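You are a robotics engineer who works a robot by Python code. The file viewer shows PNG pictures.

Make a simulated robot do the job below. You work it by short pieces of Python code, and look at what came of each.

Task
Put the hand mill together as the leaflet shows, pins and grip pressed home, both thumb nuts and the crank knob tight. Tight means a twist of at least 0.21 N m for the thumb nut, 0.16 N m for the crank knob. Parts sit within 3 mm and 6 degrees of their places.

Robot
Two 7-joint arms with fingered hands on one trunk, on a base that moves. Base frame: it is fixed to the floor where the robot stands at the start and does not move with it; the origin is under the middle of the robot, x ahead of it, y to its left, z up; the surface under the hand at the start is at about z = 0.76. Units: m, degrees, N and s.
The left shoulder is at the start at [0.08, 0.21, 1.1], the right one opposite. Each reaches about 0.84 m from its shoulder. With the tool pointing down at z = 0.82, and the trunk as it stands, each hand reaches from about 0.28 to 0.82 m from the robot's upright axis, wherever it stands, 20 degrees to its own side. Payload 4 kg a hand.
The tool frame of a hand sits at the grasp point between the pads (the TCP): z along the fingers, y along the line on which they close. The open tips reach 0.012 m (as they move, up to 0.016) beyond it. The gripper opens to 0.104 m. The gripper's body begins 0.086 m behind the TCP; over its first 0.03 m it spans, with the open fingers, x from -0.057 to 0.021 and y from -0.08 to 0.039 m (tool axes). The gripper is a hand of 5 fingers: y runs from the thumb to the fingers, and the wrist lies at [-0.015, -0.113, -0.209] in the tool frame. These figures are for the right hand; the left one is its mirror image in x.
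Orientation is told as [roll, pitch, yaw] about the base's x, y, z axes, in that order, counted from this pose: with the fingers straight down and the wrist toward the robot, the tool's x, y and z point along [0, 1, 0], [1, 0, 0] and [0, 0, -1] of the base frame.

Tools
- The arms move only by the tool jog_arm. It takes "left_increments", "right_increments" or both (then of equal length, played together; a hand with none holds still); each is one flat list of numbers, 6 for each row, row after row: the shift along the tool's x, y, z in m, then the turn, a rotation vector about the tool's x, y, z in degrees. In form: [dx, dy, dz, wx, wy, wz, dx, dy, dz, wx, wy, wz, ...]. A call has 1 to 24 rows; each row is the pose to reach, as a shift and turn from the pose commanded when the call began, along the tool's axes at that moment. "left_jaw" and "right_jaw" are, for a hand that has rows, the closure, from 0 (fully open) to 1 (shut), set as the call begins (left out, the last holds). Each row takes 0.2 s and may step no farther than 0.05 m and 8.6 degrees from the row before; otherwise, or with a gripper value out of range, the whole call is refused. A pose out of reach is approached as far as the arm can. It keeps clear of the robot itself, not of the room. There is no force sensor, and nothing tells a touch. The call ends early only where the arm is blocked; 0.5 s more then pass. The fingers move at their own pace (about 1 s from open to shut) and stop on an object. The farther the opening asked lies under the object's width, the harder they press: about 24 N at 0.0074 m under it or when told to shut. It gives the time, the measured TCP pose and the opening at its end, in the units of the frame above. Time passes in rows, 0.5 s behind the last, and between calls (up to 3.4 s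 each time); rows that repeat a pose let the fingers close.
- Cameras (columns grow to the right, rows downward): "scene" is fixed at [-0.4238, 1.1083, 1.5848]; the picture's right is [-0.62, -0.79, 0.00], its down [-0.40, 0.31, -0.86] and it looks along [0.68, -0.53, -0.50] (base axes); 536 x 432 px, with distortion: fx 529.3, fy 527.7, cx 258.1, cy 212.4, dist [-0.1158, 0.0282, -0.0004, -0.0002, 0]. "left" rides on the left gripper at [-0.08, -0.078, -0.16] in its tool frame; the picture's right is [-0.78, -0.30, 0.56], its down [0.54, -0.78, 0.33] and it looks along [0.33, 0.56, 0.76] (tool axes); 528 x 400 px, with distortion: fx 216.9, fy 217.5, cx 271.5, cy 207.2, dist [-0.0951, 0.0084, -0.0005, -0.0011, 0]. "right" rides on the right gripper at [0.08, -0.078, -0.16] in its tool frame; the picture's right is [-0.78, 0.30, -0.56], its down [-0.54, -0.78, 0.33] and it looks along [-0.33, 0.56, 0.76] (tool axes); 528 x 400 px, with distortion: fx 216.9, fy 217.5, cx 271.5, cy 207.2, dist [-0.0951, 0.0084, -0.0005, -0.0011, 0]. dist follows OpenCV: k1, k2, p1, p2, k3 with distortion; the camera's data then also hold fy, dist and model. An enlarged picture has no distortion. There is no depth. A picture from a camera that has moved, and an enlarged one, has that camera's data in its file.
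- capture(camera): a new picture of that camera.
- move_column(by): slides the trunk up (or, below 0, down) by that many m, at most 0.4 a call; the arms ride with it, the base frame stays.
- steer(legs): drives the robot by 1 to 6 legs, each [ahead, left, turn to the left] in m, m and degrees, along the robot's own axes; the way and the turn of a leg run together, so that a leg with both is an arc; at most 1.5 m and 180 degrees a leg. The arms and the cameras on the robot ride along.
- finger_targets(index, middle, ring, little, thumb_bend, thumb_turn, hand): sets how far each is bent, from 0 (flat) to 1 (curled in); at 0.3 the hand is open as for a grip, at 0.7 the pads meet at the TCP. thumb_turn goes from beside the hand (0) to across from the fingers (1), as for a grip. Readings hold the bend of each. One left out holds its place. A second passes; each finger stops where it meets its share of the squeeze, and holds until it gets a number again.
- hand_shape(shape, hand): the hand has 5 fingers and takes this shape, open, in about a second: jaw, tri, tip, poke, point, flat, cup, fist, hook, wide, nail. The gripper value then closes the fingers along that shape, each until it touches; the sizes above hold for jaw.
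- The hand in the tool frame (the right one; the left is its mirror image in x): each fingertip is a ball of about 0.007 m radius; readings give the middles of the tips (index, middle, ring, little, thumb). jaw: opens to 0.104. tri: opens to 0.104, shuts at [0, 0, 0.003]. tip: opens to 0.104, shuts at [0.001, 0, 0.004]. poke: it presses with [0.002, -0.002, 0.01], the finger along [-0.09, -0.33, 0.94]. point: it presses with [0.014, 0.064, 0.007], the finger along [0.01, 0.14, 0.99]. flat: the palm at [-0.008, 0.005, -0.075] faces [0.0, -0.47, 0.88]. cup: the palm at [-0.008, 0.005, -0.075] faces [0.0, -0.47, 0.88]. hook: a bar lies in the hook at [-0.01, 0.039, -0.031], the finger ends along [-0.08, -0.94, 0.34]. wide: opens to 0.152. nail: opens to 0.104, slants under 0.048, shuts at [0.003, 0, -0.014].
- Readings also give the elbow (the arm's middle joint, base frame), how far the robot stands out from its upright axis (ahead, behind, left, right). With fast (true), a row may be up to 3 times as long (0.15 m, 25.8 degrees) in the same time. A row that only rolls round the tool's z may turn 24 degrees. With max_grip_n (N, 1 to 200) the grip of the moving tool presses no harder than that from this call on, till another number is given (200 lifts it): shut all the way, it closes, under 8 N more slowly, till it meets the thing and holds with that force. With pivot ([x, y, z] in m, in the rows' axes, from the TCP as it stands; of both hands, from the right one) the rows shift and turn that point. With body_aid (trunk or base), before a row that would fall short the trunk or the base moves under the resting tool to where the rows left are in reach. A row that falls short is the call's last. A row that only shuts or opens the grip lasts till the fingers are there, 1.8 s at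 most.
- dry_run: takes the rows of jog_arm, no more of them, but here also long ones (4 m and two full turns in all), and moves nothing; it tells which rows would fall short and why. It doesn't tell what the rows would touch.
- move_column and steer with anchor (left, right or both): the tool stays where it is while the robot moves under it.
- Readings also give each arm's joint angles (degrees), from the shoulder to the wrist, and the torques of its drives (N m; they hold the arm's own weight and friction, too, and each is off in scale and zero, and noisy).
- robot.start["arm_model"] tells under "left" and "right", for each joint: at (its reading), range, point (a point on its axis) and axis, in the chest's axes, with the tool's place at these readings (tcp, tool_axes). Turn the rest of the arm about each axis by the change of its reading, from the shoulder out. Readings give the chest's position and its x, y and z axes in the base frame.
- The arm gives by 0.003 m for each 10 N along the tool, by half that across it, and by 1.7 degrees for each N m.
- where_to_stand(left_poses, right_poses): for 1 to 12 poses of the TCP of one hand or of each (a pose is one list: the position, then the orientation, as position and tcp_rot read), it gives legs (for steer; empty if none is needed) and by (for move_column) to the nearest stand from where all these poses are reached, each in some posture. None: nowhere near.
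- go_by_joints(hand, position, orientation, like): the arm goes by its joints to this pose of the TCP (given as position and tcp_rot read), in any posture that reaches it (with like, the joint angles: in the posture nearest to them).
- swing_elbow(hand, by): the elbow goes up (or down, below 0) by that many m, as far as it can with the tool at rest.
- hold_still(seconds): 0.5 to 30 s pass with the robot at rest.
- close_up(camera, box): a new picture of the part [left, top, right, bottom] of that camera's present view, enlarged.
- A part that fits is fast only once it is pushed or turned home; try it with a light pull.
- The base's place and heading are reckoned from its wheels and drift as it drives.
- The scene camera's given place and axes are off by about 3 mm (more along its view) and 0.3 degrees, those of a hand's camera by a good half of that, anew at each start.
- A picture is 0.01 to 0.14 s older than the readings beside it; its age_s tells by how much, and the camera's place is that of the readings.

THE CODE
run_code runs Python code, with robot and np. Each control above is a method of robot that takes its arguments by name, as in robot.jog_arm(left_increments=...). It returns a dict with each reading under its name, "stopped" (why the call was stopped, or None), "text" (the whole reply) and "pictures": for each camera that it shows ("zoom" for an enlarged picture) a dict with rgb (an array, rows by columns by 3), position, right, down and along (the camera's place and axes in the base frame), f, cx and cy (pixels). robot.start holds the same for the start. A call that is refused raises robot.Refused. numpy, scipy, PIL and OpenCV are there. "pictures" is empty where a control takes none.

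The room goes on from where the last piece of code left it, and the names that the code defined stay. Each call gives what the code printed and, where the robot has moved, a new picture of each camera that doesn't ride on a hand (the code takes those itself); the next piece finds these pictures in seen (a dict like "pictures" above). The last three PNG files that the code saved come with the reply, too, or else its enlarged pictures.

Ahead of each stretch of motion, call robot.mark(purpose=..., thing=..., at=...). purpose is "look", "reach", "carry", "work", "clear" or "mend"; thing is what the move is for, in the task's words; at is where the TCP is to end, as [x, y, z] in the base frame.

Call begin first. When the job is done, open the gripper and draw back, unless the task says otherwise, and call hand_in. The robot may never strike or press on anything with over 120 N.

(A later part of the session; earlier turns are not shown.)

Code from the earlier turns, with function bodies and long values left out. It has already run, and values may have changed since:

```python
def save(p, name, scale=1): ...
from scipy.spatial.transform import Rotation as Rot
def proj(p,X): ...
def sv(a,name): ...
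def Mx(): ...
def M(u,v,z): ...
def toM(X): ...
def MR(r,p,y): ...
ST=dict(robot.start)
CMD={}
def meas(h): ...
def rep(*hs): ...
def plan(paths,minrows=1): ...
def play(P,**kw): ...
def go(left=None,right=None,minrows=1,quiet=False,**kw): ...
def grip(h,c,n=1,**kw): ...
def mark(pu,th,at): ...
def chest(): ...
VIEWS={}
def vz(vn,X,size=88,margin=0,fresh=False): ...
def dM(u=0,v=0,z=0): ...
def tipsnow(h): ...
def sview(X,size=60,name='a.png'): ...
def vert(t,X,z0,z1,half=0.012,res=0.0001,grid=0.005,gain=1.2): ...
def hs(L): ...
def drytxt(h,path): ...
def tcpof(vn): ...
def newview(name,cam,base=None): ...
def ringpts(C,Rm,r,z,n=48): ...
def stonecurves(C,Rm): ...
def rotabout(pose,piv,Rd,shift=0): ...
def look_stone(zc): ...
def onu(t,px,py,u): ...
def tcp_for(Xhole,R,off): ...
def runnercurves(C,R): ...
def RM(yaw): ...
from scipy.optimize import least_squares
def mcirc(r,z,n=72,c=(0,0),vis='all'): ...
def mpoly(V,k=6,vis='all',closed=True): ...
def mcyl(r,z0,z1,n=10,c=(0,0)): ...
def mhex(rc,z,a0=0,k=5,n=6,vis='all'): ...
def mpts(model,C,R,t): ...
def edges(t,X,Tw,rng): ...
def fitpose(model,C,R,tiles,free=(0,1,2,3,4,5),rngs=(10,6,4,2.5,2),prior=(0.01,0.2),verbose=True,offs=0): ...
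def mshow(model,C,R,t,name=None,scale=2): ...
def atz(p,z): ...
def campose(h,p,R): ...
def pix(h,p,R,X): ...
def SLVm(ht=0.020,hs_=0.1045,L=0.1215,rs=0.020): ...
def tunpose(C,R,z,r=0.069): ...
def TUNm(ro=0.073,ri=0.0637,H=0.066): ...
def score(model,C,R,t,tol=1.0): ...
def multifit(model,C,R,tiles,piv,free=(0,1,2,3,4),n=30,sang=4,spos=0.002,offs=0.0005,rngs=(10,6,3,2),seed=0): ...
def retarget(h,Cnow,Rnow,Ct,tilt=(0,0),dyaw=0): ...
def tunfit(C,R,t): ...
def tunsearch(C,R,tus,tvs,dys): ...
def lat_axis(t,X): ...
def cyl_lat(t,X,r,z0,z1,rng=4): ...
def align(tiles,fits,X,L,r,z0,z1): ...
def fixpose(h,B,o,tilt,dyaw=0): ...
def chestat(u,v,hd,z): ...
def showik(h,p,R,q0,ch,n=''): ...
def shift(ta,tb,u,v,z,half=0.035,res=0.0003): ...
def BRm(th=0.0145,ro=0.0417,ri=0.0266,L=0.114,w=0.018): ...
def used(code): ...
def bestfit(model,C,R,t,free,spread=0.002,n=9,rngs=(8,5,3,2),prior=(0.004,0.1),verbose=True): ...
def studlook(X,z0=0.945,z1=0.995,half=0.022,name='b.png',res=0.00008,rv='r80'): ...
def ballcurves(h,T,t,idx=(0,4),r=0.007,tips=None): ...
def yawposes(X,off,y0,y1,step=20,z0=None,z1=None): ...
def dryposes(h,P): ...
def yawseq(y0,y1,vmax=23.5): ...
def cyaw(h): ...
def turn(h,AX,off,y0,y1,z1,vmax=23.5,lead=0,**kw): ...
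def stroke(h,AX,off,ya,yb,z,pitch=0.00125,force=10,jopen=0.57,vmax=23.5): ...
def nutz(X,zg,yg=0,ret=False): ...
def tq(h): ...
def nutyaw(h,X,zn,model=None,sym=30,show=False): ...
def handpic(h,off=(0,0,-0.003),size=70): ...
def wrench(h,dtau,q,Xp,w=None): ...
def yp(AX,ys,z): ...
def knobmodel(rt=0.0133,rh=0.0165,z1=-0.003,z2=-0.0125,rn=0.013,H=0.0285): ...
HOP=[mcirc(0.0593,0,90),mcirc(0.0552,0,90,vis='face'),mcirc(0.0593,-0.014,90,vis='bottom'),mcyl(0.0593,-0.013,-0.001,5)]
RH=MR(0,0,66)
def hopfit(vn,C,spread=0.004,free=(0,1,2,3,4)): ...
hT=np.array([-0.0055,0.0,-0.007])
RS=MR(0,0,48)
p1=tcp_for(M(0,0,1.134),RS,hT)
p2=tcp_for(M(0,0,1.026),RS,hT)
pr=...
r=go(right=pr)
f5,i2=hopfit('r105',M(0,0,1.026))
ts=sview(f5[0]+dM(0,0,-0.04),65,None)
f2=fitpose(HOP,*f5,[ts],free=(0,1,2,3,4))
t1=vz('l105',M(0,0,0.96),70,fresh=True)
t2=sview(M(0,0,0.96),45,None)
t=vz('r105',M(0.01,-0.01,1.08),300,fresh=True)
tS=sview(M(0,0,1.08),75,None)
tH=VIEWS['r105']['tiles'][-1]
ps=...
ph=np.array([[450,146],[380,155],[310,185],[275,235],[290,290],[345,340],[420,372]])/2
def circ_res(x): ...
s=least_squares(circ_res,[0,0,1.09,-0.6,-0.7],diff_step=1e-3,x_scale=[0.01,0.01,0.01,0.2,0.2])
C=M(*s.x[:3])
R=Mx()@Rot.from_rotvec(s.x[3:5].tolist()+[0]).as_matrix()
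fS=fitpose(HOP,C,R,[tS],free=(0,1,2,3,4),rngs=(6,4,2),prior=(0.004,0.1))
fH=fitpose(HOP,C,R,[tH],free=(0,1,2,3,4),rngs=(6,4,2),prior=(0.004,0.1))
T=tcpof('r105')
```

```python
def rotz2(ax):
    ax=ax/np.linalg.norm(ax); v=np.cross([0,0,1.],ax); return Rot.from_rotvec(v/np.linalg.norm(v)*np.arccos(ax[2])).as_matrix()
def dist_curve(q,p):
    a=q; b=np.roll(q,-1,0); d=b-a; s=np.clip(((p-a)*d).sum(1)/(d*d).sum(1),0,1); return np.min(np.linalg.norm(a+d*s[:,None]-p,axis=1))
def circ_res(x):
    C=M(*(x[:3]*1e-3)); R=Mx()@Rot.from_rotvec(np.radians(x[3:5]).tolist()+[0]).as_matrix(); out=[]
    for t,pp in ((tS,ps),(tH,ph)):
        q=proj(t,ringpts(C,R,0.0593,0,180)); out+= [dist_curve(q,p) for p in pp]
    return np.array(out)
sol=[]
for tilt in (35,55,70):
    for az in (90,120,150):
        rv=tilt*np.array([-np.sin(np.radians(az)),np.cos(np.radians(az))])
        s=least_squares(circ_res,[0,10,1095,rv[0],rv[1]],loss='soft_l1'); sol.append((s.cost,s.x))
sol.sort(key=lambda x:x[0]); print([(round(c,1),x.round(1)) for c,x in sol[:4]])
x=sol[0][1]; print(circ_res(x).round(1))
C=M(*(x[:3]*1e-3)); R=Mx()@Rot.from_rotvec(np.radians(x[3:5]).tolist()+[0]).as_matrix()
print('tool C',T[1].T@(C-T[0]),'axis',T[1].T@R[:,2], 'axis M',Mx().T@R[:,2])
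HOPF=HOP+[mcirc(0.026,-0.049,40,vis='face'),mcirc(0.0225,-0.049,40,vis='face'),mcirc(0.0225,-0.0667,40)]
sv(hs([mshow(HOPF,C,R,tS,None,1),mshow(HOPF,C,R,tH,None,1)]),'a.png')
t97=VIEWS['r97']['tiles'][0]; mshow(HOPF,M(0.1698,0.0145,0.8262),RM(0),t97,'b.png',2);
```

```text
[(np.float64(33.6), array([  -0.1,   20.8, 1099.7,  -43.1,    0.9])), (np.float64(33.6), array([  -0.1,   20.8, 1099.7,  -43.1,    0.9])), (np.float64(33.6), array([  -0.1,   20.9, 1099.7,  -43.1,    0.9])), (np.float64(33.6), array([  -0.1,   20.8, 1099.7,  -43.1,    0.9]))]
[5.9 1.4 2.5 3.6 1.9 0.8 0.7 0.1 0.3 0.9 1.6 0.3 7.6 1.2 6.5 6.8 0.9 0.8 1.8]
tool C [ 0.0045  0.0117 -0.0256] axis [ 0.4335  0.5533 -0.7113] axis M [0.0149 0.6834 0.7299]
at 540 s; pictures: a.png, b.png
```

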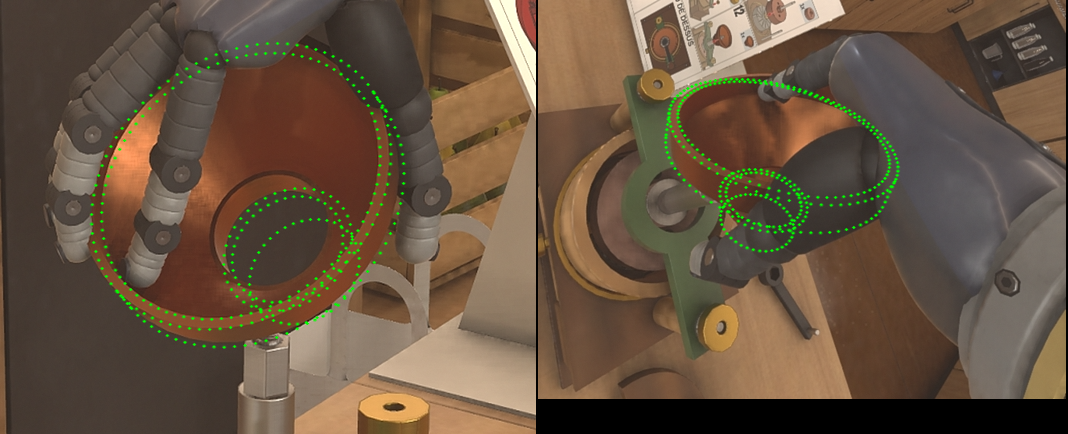

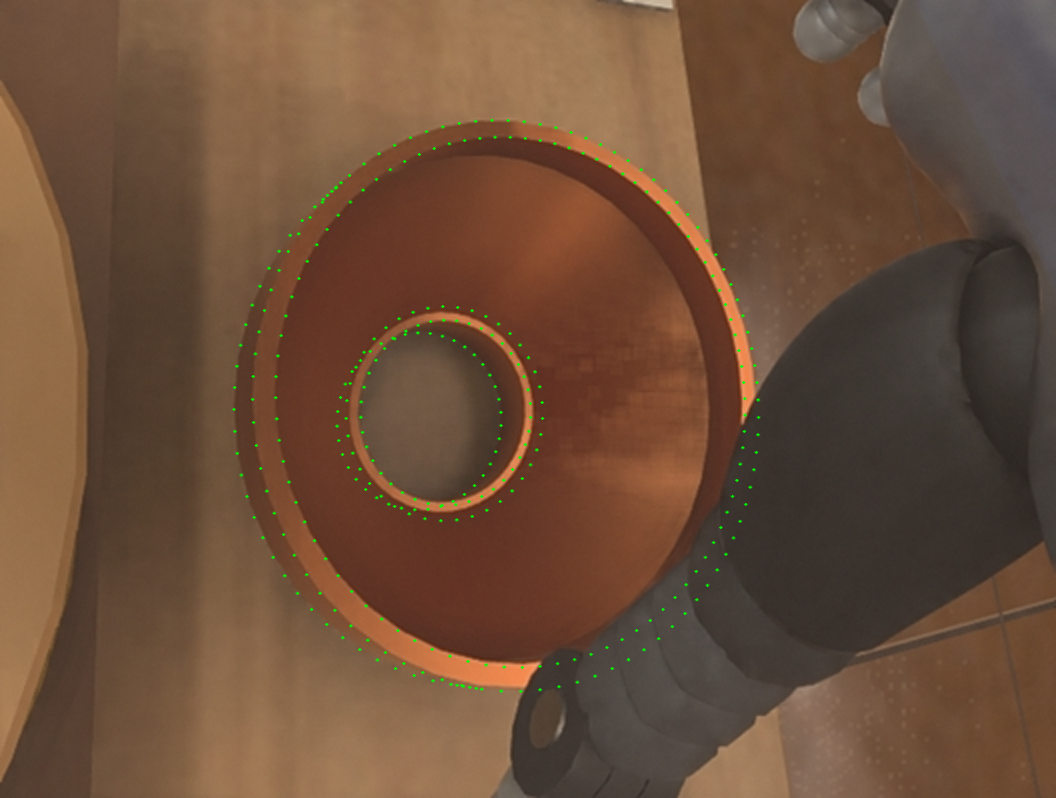

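```python
pn=np.array([[560,341],[480,365],[430,420],[420,470],[445,540],[520,578],[620,530],[662,440],[635,370]])/2  # outer edge of the inner neck ring (scene)
pb=np.array([[452,500],[470,440],[530,392],[590,381]])/2   # far end of the neck bore
def circ_res(x):
    C=M(*(x[:3]*1e-3)); R=Mx()@Rot.from_rotvec(np.radians(x[3:5]).tolist()+[0]).as_matrix(); out=[]
    for t,pp,rr,z,o in ((tS,ps,0.0593,0,0),(tH,ph,0.0593,0,x[5:8]*1e-3),(tS,pn,0.024,-0.050,0),(tS,pb,0.0215,-0.0667,0)):
        q=proj(t,ringpts(C+o,R,rr,z,180)); out+= [dist_curve(q,p) for p in pp]
    return np.r_[out,x[5:8]/1.5]
s=least_squares(circ_res,np.r_[x,0,0,0],loss='soft_l1'); x=s.x; print(x.round(1),s.fun.round(1))
C=M(*(x[:3]*1e-3)); R=Mx()@Rot.from_rotvec(np.radians(x[3:5]).tolist()+[0]).as_matrix()
HOPF=HOP+[mcirc(0.024,-0.050,40,vis='face'),mcirc(0.0215,-0.050,40,vis='face'),mcirc(0.0215,-0.0667,40)]
C,R=fitpose(HOPF,C,R,[tS],free=(0,1,2,3,4),rngs=(3,2),prior=(0.002,0.05))
print('tool C',T[1].T@(C-T[0]),'axis',T[1].T@R[:,2], 'axis M',Mx().T@R[:,2])
sv(hs([mshow(HOPF,C,R,tS,None,1),mshow(HOPF,C,R,tH,None,1)]),'a.png')
CH,RHp=C,R
p,Rt=meas('right')
for n,tp in zip(('index','middle','ring','little','thumb'),ST['right_fingertips']):
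    l=R.T@(p+Rt@np.array(tp)-C); print(n,'r',round(np.hypot(*l[:2])*1e3,1),'z',round(l[2]*1e3,1),'az',round(np.degrees(np.arctan2(l[1],l[0]))))
l=R.T@(M(0,0,1.0464)-C); print('rod tip r',np.hypot(*l[:2]),'z',l[2],'az',np.degrees(np.arctan2(l[1],l[0])))
print('neck bottom',toM(C+R@[0,0,-0.0667]),'com~',toM(C+R@[0,0,-0.028]))
```

```text
[   1.4   22.4 1103.4  -47.2   -8.5   -0.1    0.9    2.4] [ 5.5  1.   1.   0.2  1.8  2.8  0.1  3.3  3.2  3.9 12.5 20.5  0.7  0.8  0.3  0.4  0.6  0.5  0.5  1.7  1.8  0.4  1.   0.4  1.7  2.   0.1  0.5  1.5  1.9  1.
  2.2 -0.1  0.6  1.6]
fit C [0.0003 0.0252 1.1045] tilt(u,v)deg [-6.98 47.36] yaw 3.4 inl [0.52]
tool C [ 0.007   0.0153 -0.0302] axis [ 0.5709  0.4983 -0.6526] axis M [-0.1215  0.7356  0.6665]
index r 46.8 z -8.1 az 62
middle r 63.6 z -4.8 az 39
ring r 67.6 z -10.3 az 25
little r 70.8 z -15.9 az 3
thumb r 56.6 z -54.7 az -165
rod tip r 0.02714178445681565 z -0.057181365481215156 az 108.24398620329208
neck bottom [ 0.0084 -0.0239  1.06  ] com~ [0.0037 0.0046 1.0858]
at 540 s; pictures: a.png
```

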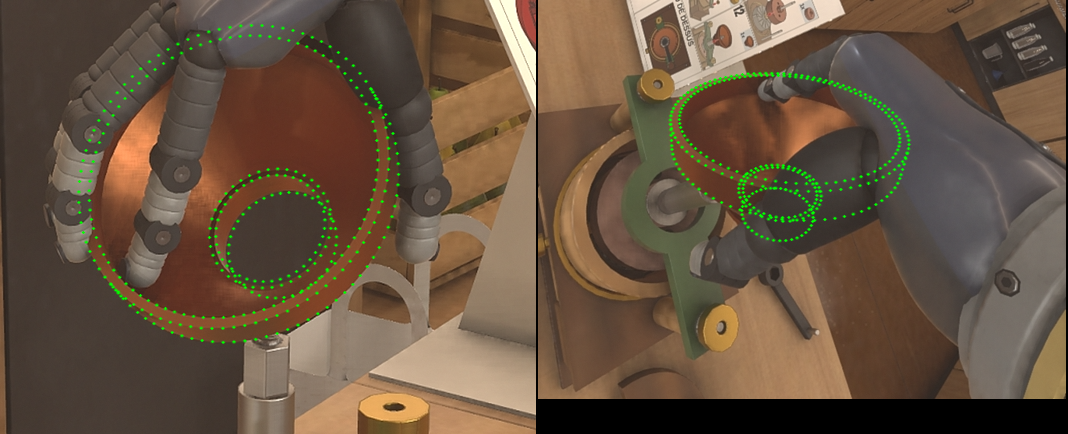

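```python
tp,rr=tipsnow('right'); print(rr['text'][:100]); 
for k in ('right_position','right_tcp_rot','right_joint torques','right_bend','right_fingertips','chest position'): print(k, rr.get(k))
p,Rt=meas('right'); ax=RHp[:,2]; nb=CH+RHp@np.array([0,0,-0.0667])
def lev(frac,Nt,dyaw=0,base=None):
    p,Rt,ax,nb=base
    v=np.cross(ax,[0,0,1.]); Q=Rot.from_euler('z',dyaw,degrees=True).as_matrix()@Rot.from_rotvec(v/np.linalg.norm(v)*np.arccos(ax[2])*frac).as_matrix()
    return (Nt+Q@(p-nb),Q@Rt)
base=(p,Rt,ax,nb)
for dy in (0,-20):
    P=[lev(0,nb+[0,0,0.01],0,base),lev(0.5,M(0.003,-0.005,1.066),dy/2,base),lev(1,M(0,0,1.05),dy,base),lev(1,M(0,0,0.99),dy,base),lev(1,M(0,0,0.934),dy,base)]
    print(dy,dryposes('right',P)); q=np.array(ST['right_joint angles'])
    for pp,RR in P: q=showik('right',pp,RR,q,chest(),str(toM(pp).round(3)))
```

```text
every row is in reach
right fingertips at the last pose, as now bent (base frame): [[0.614, 0.317, 1
right_position None
right_tcp_rot None
right_joint torques None
right_bend None
right_fingertips None
chest position None
0 every row is in reach
   [-0.003  0.009  1.085] [ 23.  97. -61.  84.  73. -86.  28.] 0.0 elbow [-0.09 -0.35  1.14] wrist [-0.08 -0.09  1.29]
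   [-0.007  0.018  1.094] [ 33.  83. -55.  94.  72. -70.  33.] 0.0 elbow [-0.11 -0.4   1.07] wrist [-0.07 -0.16  1.24]
   [-0.008  0.01   1.085] [ 39.  61. -51. 102.  71. -53.  29.] 0.0 elbow [-0.15 -0.41  0.96] wrist [-0.06 -0.21  1.16]
   [-0.008  0.01   1.025] [ 40.  49. -52. 103.  67. -52.  19.] 0.0 elbow [-0.19 -0.4   0.91] wrist [-0.06 -0.21  1.1 ]
   [-0.008  0.01   0.969] [ 39.  37. -49. 101.  66. -52.   7.] 0.0 elbow [-0.24 -0.38  0.87] wrist [-0.06 -0.21  1.04]
-20 every row is in reach
   [-0.003  0.009  1.085] [ 23.  97. -61.  84.  73. -86.  28.] 0.0 elbow [-0.09 -0.35  1.14] wrist [-0.08 -0.09  1.29]
   [-0.003  0.02   1.094] [ 32.  85. -57.  98.  62. -72.  48.] 0.0 elbow [-0.1  -0.39  1.08] wrist [-0.09 -0.14  1.24]
   [-0.004  0.012  1.085] [ 37.  62. -58. 113.  35. -59.  65.] 0.0 elbow [-0.15 -0.41  0.97] wrist [-0.13 -0.18  1.15]
   [-0.004  0.012  1.025] [ 35.  44. -55. 114.  27. -56.  52.] 0.0 elbow [-0.2  -0.38  0.89] wrist [-0.13 -0.18  1.1 ]
   [-0.004  0.012  0.969] [ 29.  26. -45. 112.  25. -51.  35.] 0.0 elbow [-0.28 -0.35  0.84] wrist [-0.13 -0.18  1.04]
at 540 s; pictures: scene
```

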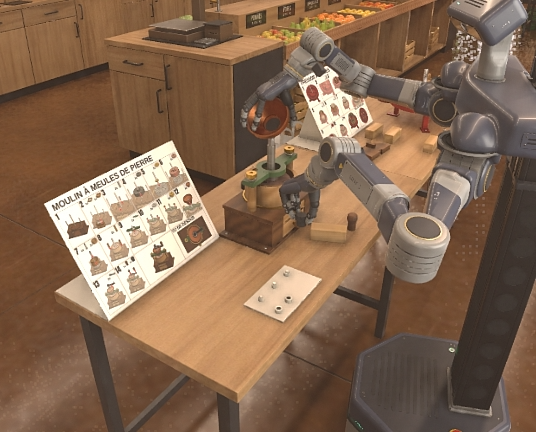

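```python
def hopnow(C,R,name='a.png',size=75,spread=0):
    tS=sview(C+R@np.array([0,0,-0.025]),size,None)
    best=None
    for d in ([0,0,0],[0.003,0,0],[-0.003,0,0],[0,0,0.003],[0,0,-0.003]):
        f=fitpose(HOPF,C+dM(*d),R,[tS],free=(0,1,2,3,4),rngs=(10,6,4,2),prior=(0.005,0.1),verbose=False); s=score(HOPF,*f,tS)
        if best is None or s>best[0]: best=(s,f)
    f=fitpose(HOPF,*best[1],[tS],free=(0,1,2,3,4),rngs=(2,),prior=(0.005,0.1))
    newview('rh','right'); T=tcpof('rh'); tH=vz('rh',f[0],300,fresh=True); p,Rt=meas('right')
    print('  score',round(best[0],2),'tool C',Rt.T@(f[0]-p),'axis',Rt.T@f[1][:,2],'neck',toM(f[0]+f[1]@[0,0,-0.0667]))
    for n,tp in zip(('index','middle','ring','little','thumb'),ST['right_fingertips']):
        l=f[1].T@(p+Rt@np.array(tp)-f[0]); print('  ',n,'r',round(np.hypot(*l[:2])*1e3,1),'z',round(l[2]*1e3,1),end=';')
    print()
    sv(hs([mshow(HOPF,*f,tS,None,1),mshow(HOPF,*f,tH,None,1)]),name); save(tS,'b.png',2); return f
mark('mend','copper hopper',CMD['right'][0])
r=grip('right',0.55)
CH,RHp=hopnow(CH,RHp)
```

```text
right M [-0.0029  0.0091  1.0737] rpyM [-0.8 -2.8 48.3] errM mm [ 0.   0.6 -1.4] deg [0.2 0.1 0.2] w 0.0897 wide [0.43, 0.24, 0.24, 0.23, 0.39, 0.92]
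    q [23.4, 93.0, -58.6, 85.8, 69.2, -87.3, 28.2] tau [-0.88, 7.31, 4.57, 2.22, 0.35, -0.52, -0.19]
t 541.1 stopped None chest [0.145, -0.0357, 1.1169]
    tips [[0.0072, 0.0355, 0.0076], [-0.0117, 0.0686, 0.0012], [-0.0267, 0.0682, -0.0045], [-0.0497, 0.0613, -0.0209], [0.0065, -0.0491, 0.0021]]
fit C [-0.0007  0.0254  1.1051] tilt(u,v)deg [-8.18 46.68] yaw 3.3 inl [0.53]
  score 0.56 tool C [ 0.0087  0.0151 -0.0308] axis [ 0.5807  0.4813 -0.6566] neck [ 0.0088 -0.0232  1.0603]
   index r 40.4 z -16.3;   middle r 65.2 z -7.1;   ring r 67.9 z -12.3;   little r 72.8 z -18.2;   thumb r 48.2 z -53.8;
at 541 s; pictures: scene, a.png, b.png
```

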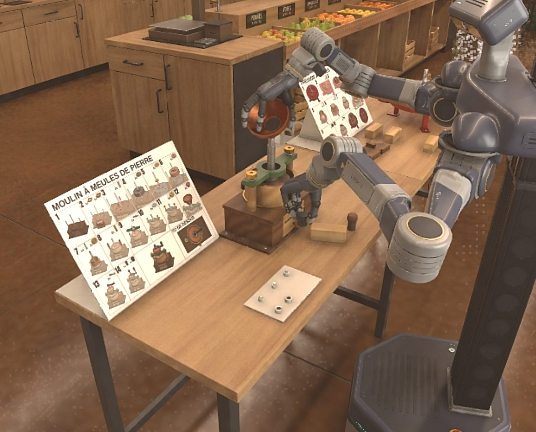

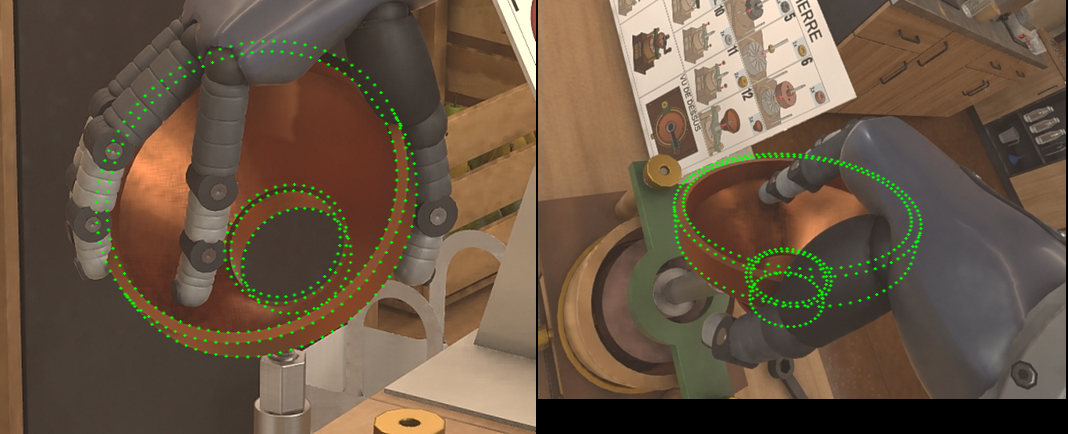

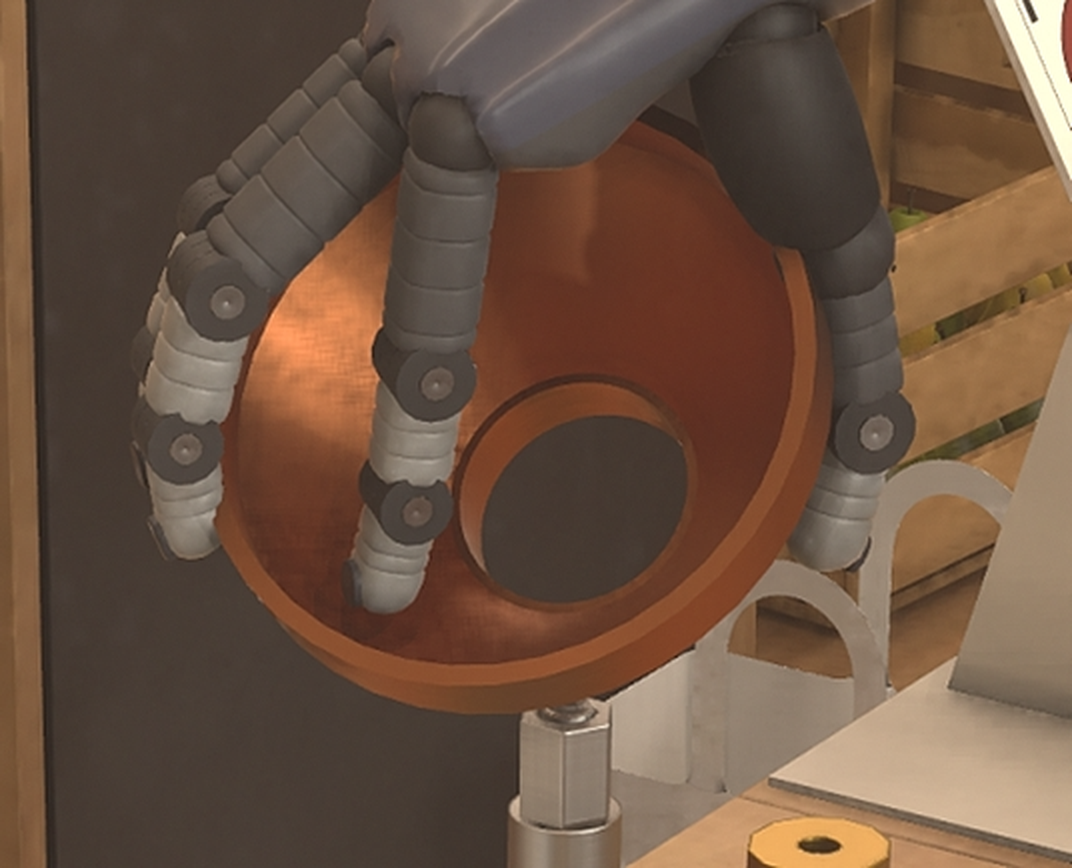

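```python
p0,R0h=CMD['right']
mark('mend','copper hopper',p0+dM(0,0,0.008))
r=go(right=[(p0+dM(0,0,0.008),R0h,0.002,0)]); print(ST['right_fingertips'])
CH,RHp=hopnow(CH+dM(0,0,0.003),RHp)
```

```text
right M [-0.0032  0.0061  1.078 ] rpyM [-0.6 -2.7 48.2] errM mm [-0.3 -2.4 -5.1] deg [0.3 0.3 0.1] w 0.0858 wide [0.43, 0.24, 0.24, 0.25, 0.46, 0.94]
    q [23.4, 93.4, -58.0, 85.4, 69.6, -87.8, 27.9] tau [-1.71, 11.02, 8.8, 1.86, -0.28, 0.72, -0.17]
t 542.4 stopped None chest [0.1457, -0.0359, 1.117]
[[0.0072, 0.0355, 0.0076], [-0.0117, 0.0686, 0.0012], [-0.0282, 0.0695, -0.0059], [-0.0482, 0.0606, -0.0218], [0.0059, -0.0449, 0.0013]]
fit C [0.0012 0.0222 1.1082] tilt(u,v)deg [-10.04  47.86] yaw 3.5 inl [0.56]
  score 0.58 tool C [ 0.0072  0.0164 -0.0295] axis [ 0.6172  0.4672 -0.633 ] neck [ 0.0128 -0.0272  1.065 ]
   index r 39.1 z -14.6;   middle r 63.1 z -6.7;   ring r 67.0 z -12.0;   little r 68.9 z -18.4;   thumb r 48.1 z -49.0;
at 542 s; pictures: scene, a.png, b.png
```

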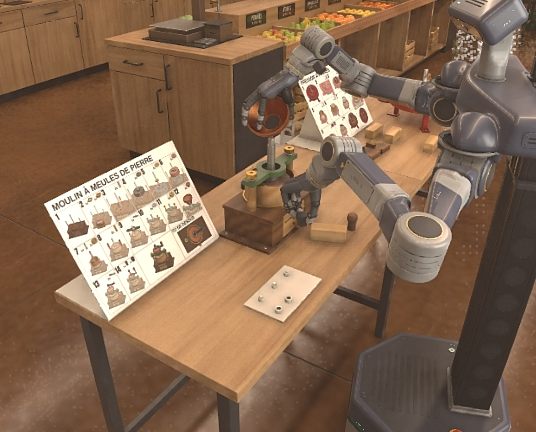

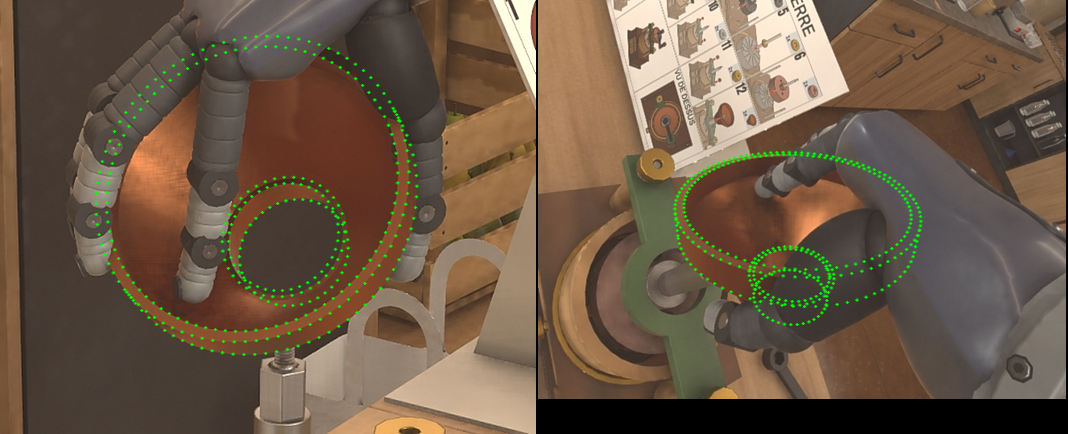

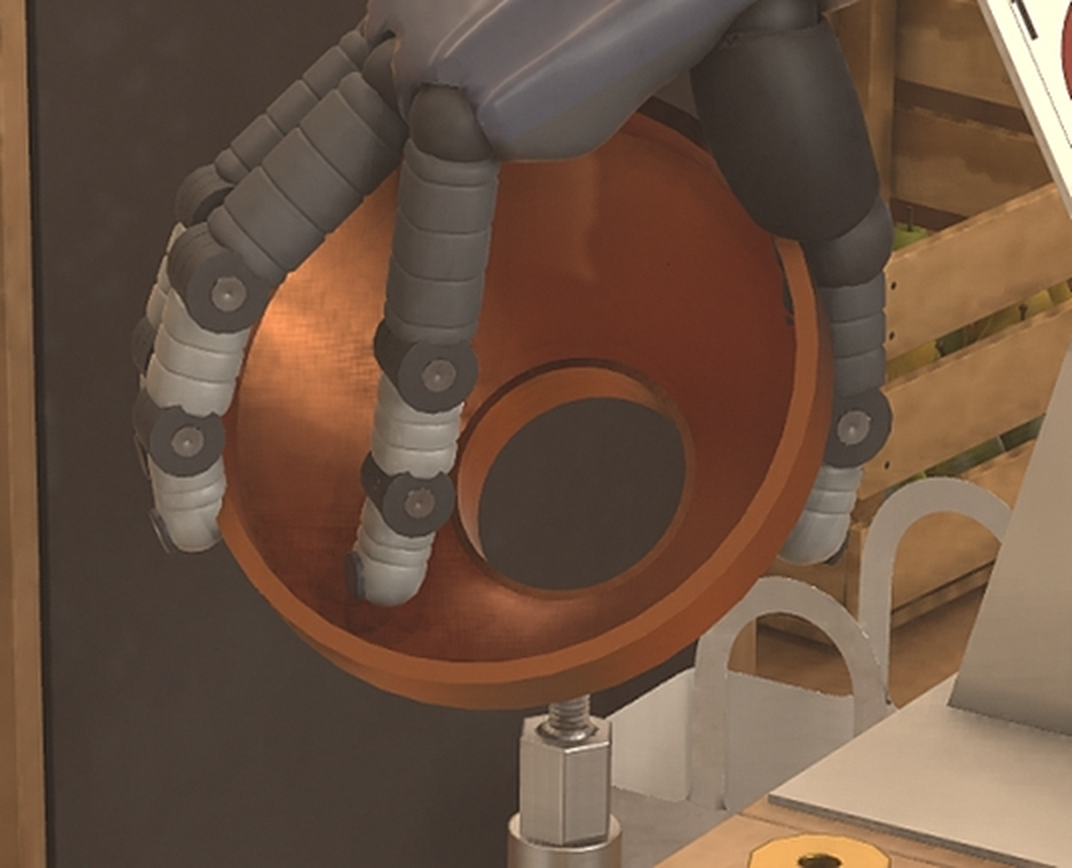

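```python
p,Rt=meas('right'); err=p-CMD['right'][0]
nb=CH+RHp@np.array([0,0,-0.0667]); base=(p,Rt,RHp[:,2],nb)
Ws=[lev(0.1,nb+dM(0,0,0.008),0,base),lev(0.3,M(0.009,-0.019,1.073),-2,base),lev(0.6,M(0.003,-0.007,1.067),-4,base),lev(1,M(0,0,1.058),-6,base)]
Rcorr=Rt.T@CMD['right'][1]
P=[]; prev=CMD['right']
from scipy.spatial.transform import Slerp
for (pp,RR),n in zip(Ws,(2,2,3,4)):
    tgt=(pp-err,RR@Rcorr); sl=Slerp([0,1],Rot.from_matrix([prev[1],tgt[1]]))
    for k in range(1,n+1): P.append((prev[0]+(tgt[0]-prev[0])*k/n,sl(k/n).as_matrix()))
    prev=tgt
print(dryposes('right',P)); nT_h=Rt.T@(nb-p); aT=Rt.T@RHp
for pp,RR in P: print(toM(pp+err+RR@nT_h).round(3),end=' ')
mark('mend','copper hopper',P[-1][0])
r=play({'right':P}); rep('right'); print(ST['right_fingertips'],toM(np.array(ST['right_elbow'])))
p,Rt=meas('right'); Rg=Rt@aT; CH,RHp=hopnow(p+Rt@nT_h+Rg@np.array([0,0,0.0667]),Rg)
```

```text
every row is in reach
[ 0.013 -0.027  1.069] [ 0.013 -0.027  1.073] [ 0.011 -0.023  1.073] [ 0.009 -0.019  1.073] [ 0.007 -0.015  1.071] [ 0.005 -0.011  1.069] [ 0.003 -0.007  1.067] [ 0.002 -0.006  1.065] [ 0.002 -0.004  1.062] [ 0.001 -0.002  1.06 ] [ 0.    -0.     1.058] right M [-0.0104  0.0143  1.0943] rpyM [ 44.1 -27.7  29.4] errM mm [-1.  -0.5 -4.7] deg [0.1 0.2 0.1] w 0.0754 wide [0.43, 0.24, 0.24, 0.26, 0.57, 0.94]
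    q [37.3, 59.4, -48.4, 105.5, 62.5, -56.4, 39.0] tau [-1.55, 8.71, 7.63, 3.8, 0.38, 1.41, -0.18]
t 545.1 stopped None chest [0.1445, -0.0348, 1.1176]
[[0.0045, 0.0363, 0.0079], [-0.0117, 0.0693, 0.0021], [-0.0275, 0.0691, -0.005], [-0.0486, 0.0592, -0.0211], [0.007, -0.0428, 0.003]] [-0.1585 -0.4016  0.9544]
fit C [-0.0021  0.0029  1.1234] tilt(u,v)deg [0.8 0.8] yaw -7.7 inl [0.56]
  score 0.57 tool C [ 0.0074  0.0149 -0.0277] axis [ 0.6137  0.4815 -0.6257] neck [-0.0031  0.0019  1.0567]
   index r 39.3 z -13.8;   middle r 64.8 z -4.2;   ring r 67.7 z -9.5;   little r 69.6 z -17.2;   thumb r 45.2 z -47.3;
at 545 s; pictures: scene, a.png, b.png
```

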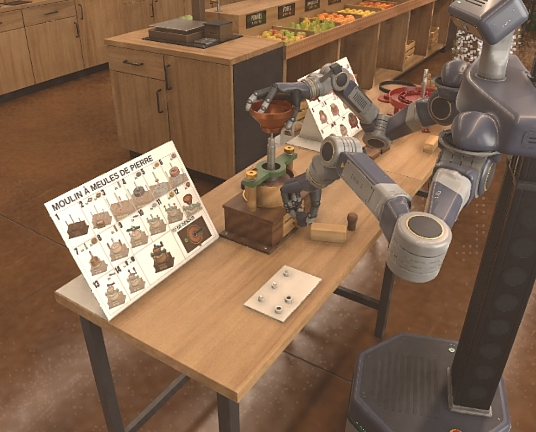

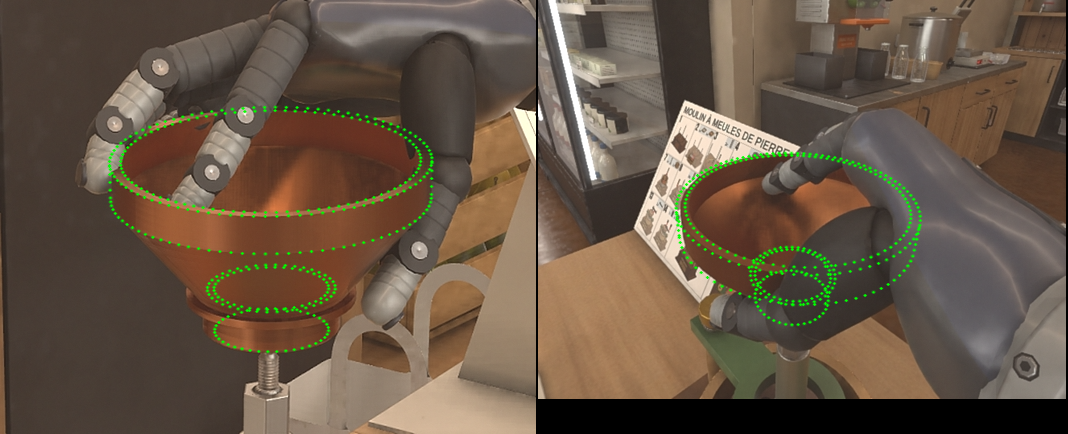

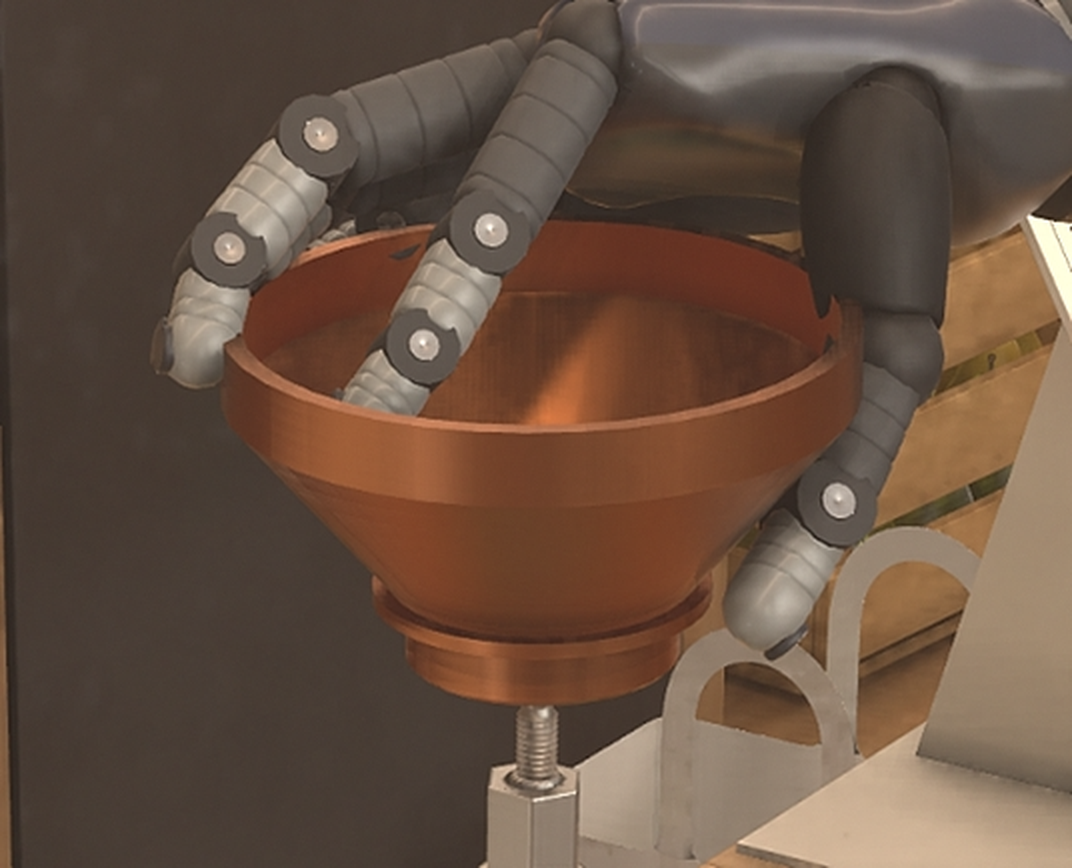

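```python
p,Rc=CMD['right']
pt=p+dM(0.0015,-0.0005,-0.088)
mark('carry','copper hopper',pt)
r=go(right=[(p+dM(0.0015,-0.0005,-0.025),Rc,0.007,0.005),(pt,Rc,0.011,0)]); print(ST['right_fingertips'],toM(np.array(ST['right_elbow'])))
CH,RHp=hopnow(CH+dM(0.0015,-0.0005,-0.088),RHp)
def ringlook(z0=0.925,z1=1.0,half=0.045,res=0.00016,name='b.png'):
    newview('lh','left'); X=M(0,0,(z0+z1)/2)
    t1=vz('lh',X,80,fresh=True); t2=sview(X,45,None)
    print('e',[(lat_axis(t,X)@Mx())[:2].round(2) for t in (t1,t2)])
    sv(hs([vert(t,M(0,0,0),z0,z1,half,res,0.005,1.5) for t in (t1,t2)]),name); return t1,t2
t1,t2=ringlook()
```

```text
right M [-0.0091  0.0124  1.0064] rpyM [ 44.2 -27.7  29.3] errM mm [-1.3 -1.9 -4.6] deg [ 0.2  0.2 -0.1] w 0.0761 wide [0.43, 0.25, 0.25, 0.25, 0.57, 0.93]
    q [42.4, 45.0, -56.4, 105.3, 59.9, -48.4, 27.0] tau [-1.47, 7.69, 6.83, 5.36, 0.6, 1.4, -0.13]
t 547.5 stopped None chest [0.1444, -0.0348, 1.1176]
[[0.0052, 0.0359, 0.0077], [-0.0112, 0.0683, 0.0015], [-0.0281, 0.067, -0.0038], [-0.0499, 0.0596, -0.02], [0.007, -0.0428, 0.003]] [-0.2111 -0.4048  0.8945]
fit C [-0.0003  0.0024  1.0357] tilt(u,v)deg [ 2.79 -0.79] yaw -7.7 inl [0.6]
  score 0.6 tool C [ 0.0078  0.0161 -0.0267] axis [ 0.5793  0.4958 -0.647 ] neck [-0.0035  0.0034  0.9691]
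   index r 37.2 z -14.0;   middle r 62.2 z -3.4;   ring r 65.5 z -10.4;   little r 70.8 z -16.2;   thumb r 44.3 z -48.9;
e [array([-0.34, -0.94]), array([-0.85, -0.53])]
at 548 s; pictures: scene, a.png, b.png
```

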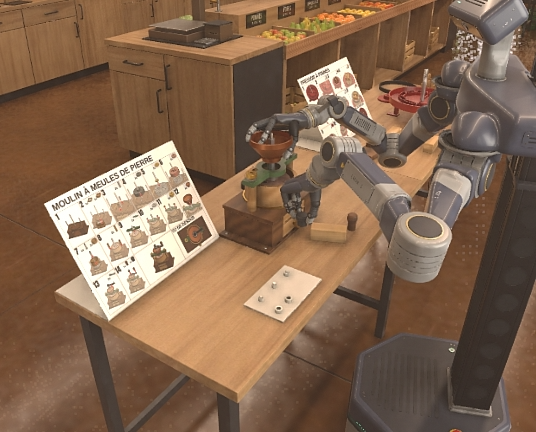

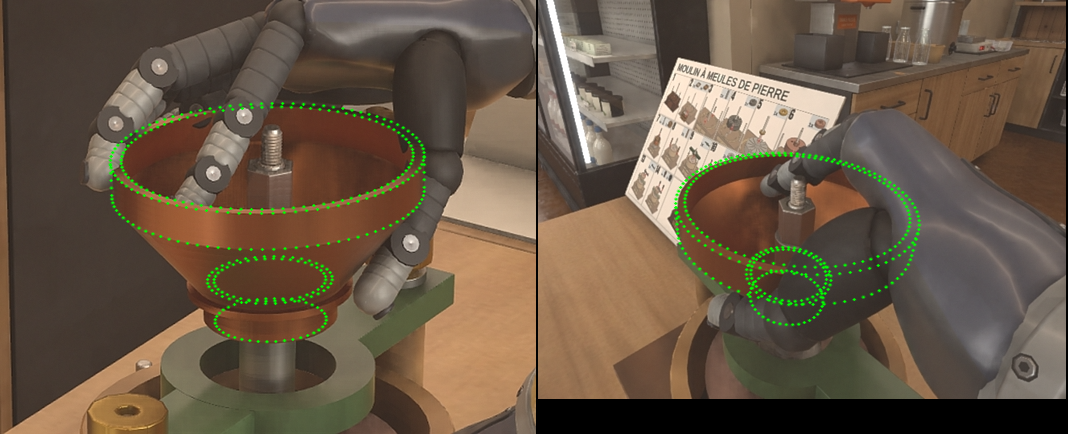

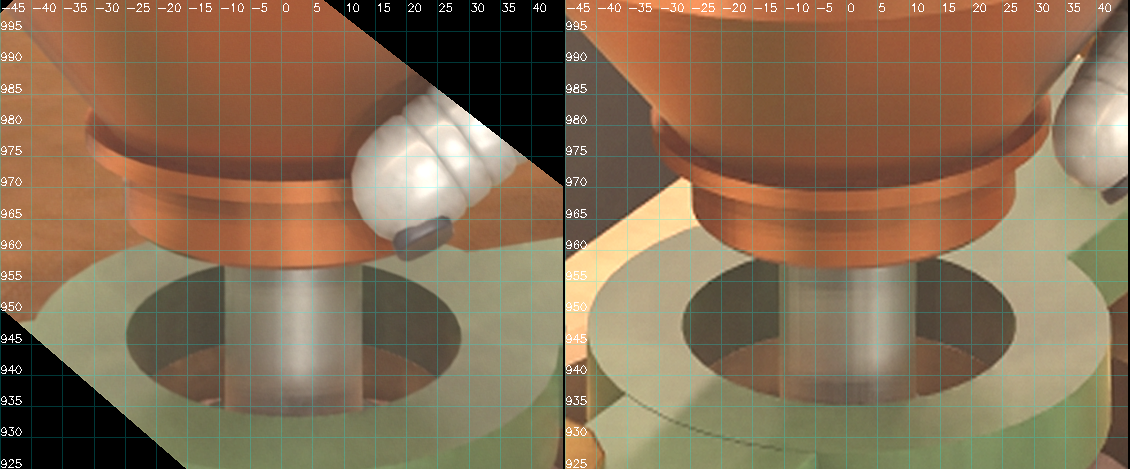

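```python
nb=CH+RHp@np.array([0,0,-0.0667]); err=meas('right')[0]-CMD['right'][0]
Q=Mx()@Rot.from_rotvec(np.radians([-0.4,-2.4,0])).as_matrix()@Mx().T
print('new axis',Mx().T@Q@RHp[:,2])
pt,Rn=rotabout(CMD['right'],nb-err,Q,dM(0.0019,-0.0017,-0.0175))
mark('carry','copper hopper',pt)
r=go(right=[(pt,Rn,0.006,0)])
CH,RHp=hopnow(nb+dM(0.0019,-0.0017,-0.0175)+Q@(CH-nb),Q@RHp)
t1,t2=ringlook(0.925,0.985,0.04,0.00014)
```

```text
new axis [ 0.0067 -0.0069  1.    ]
right M [-0.0069  0.0124  0.9914] rpyM [ 42.4 -29.8  30.2] errM mm [ 0.6 -0.5 -1.8] deg [ 0.3 -0.   0.1] w 0.0758 wide [0.41, 0.25, 0.26, 0.26, 0.57, 0.93]
    q [43.7, 41.9, -58.1, 105.1, 59.1, -46.0, 22.1] tau [-1.94, 5.83, 3.44, 4.45, 0.45, -0.02, -0.29]
t 548.6 stopped None chest [0.1442, -0.0346, 1.1177]
fit C [-0.0001  0.0017  1.02  ] tilt(u,v)deg [-0.16  0.3 ] yaw -7.7 inl [0.6]
  score 0.59 tool C [ 0.0072  0.0146 -0.0266] axis [ 0.5894  0.4971 -0.6368] neck [0.0001 0.0014 0.9533]
   index r 40.0 z -10.8;   middle r 63.3 z -2.1;   ring r 65.5 z -9.2;   little r 69.1 z -14.4;   thumb r 43.8 z -47.6;
e [array([-0.34, -0.94]), array([-0.85, -0.53])]
at 549 s; pictures: scene, a.png, b.png
```

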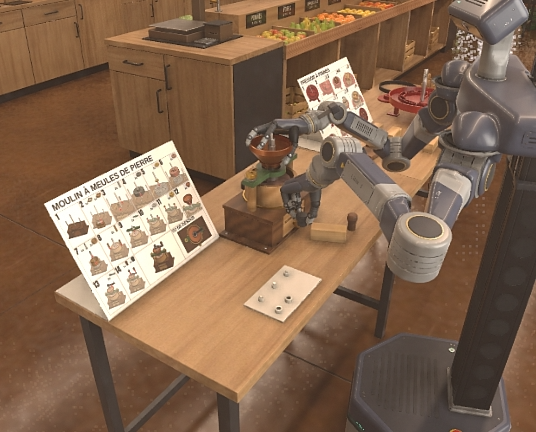

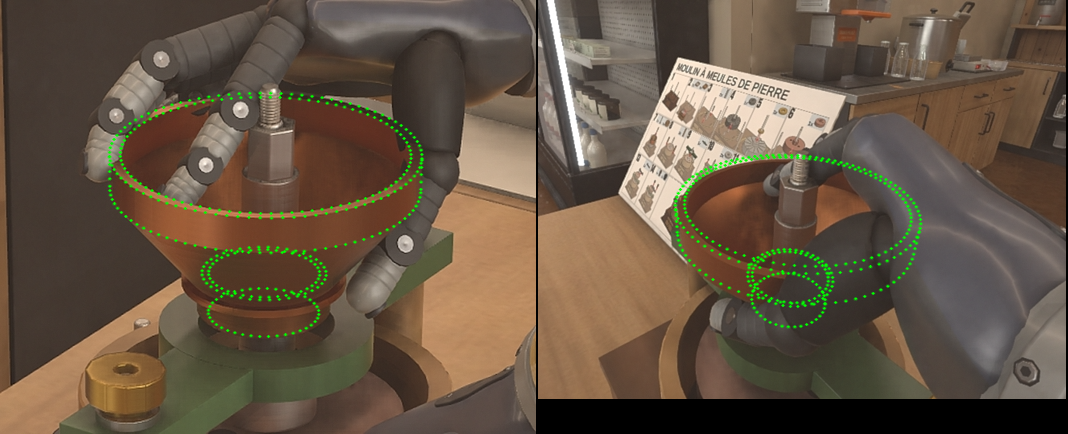

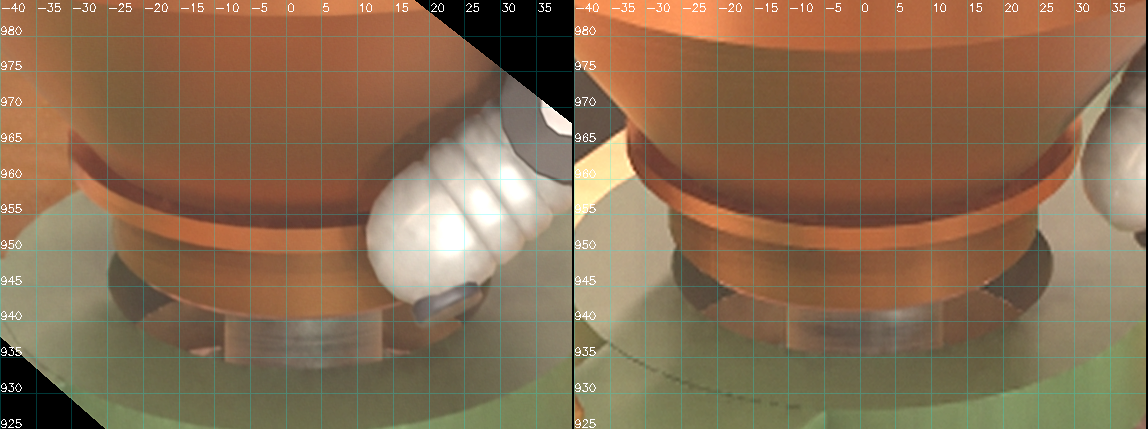

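```python
tS=sview(M(0,0,1.03),55,'a.png'); p,Rt=meas('right')
newview('rh','right'); tH=vz('rh',M(0,0,1.035),120,fresh=True); save(tH,'b.png',2)
tL=vz('lh',M(0,0,1.02),120,fresh=True); save(tL,'c.png',2)
print('rod tip in tool',Rt.T@(M(0,0,1.0464)-p),'hex top',Rt.T@(M(0,0,1.0305)-p),'up in tool',Rt.T@[0,0,1.])
print(ST['right_fingertips'])
```

```text
rod tip in tool [ 0.0218  0.0271 -0.0449] hex top [ 0.0125  0.0192 -0.0347] up in tool [ 0.5851  0.497  -0.6408]
[[0.0056, 0.0383, 0.0073], [-0.0112, 0.0683, 0.0015], [-0.0277, 0.0661, -0.0043], [-0.048, 0.0582, -0.0211], [0.007, -0.0428, 0.003]]
at 549 s; pictures: a.png, b.png, c.png
```

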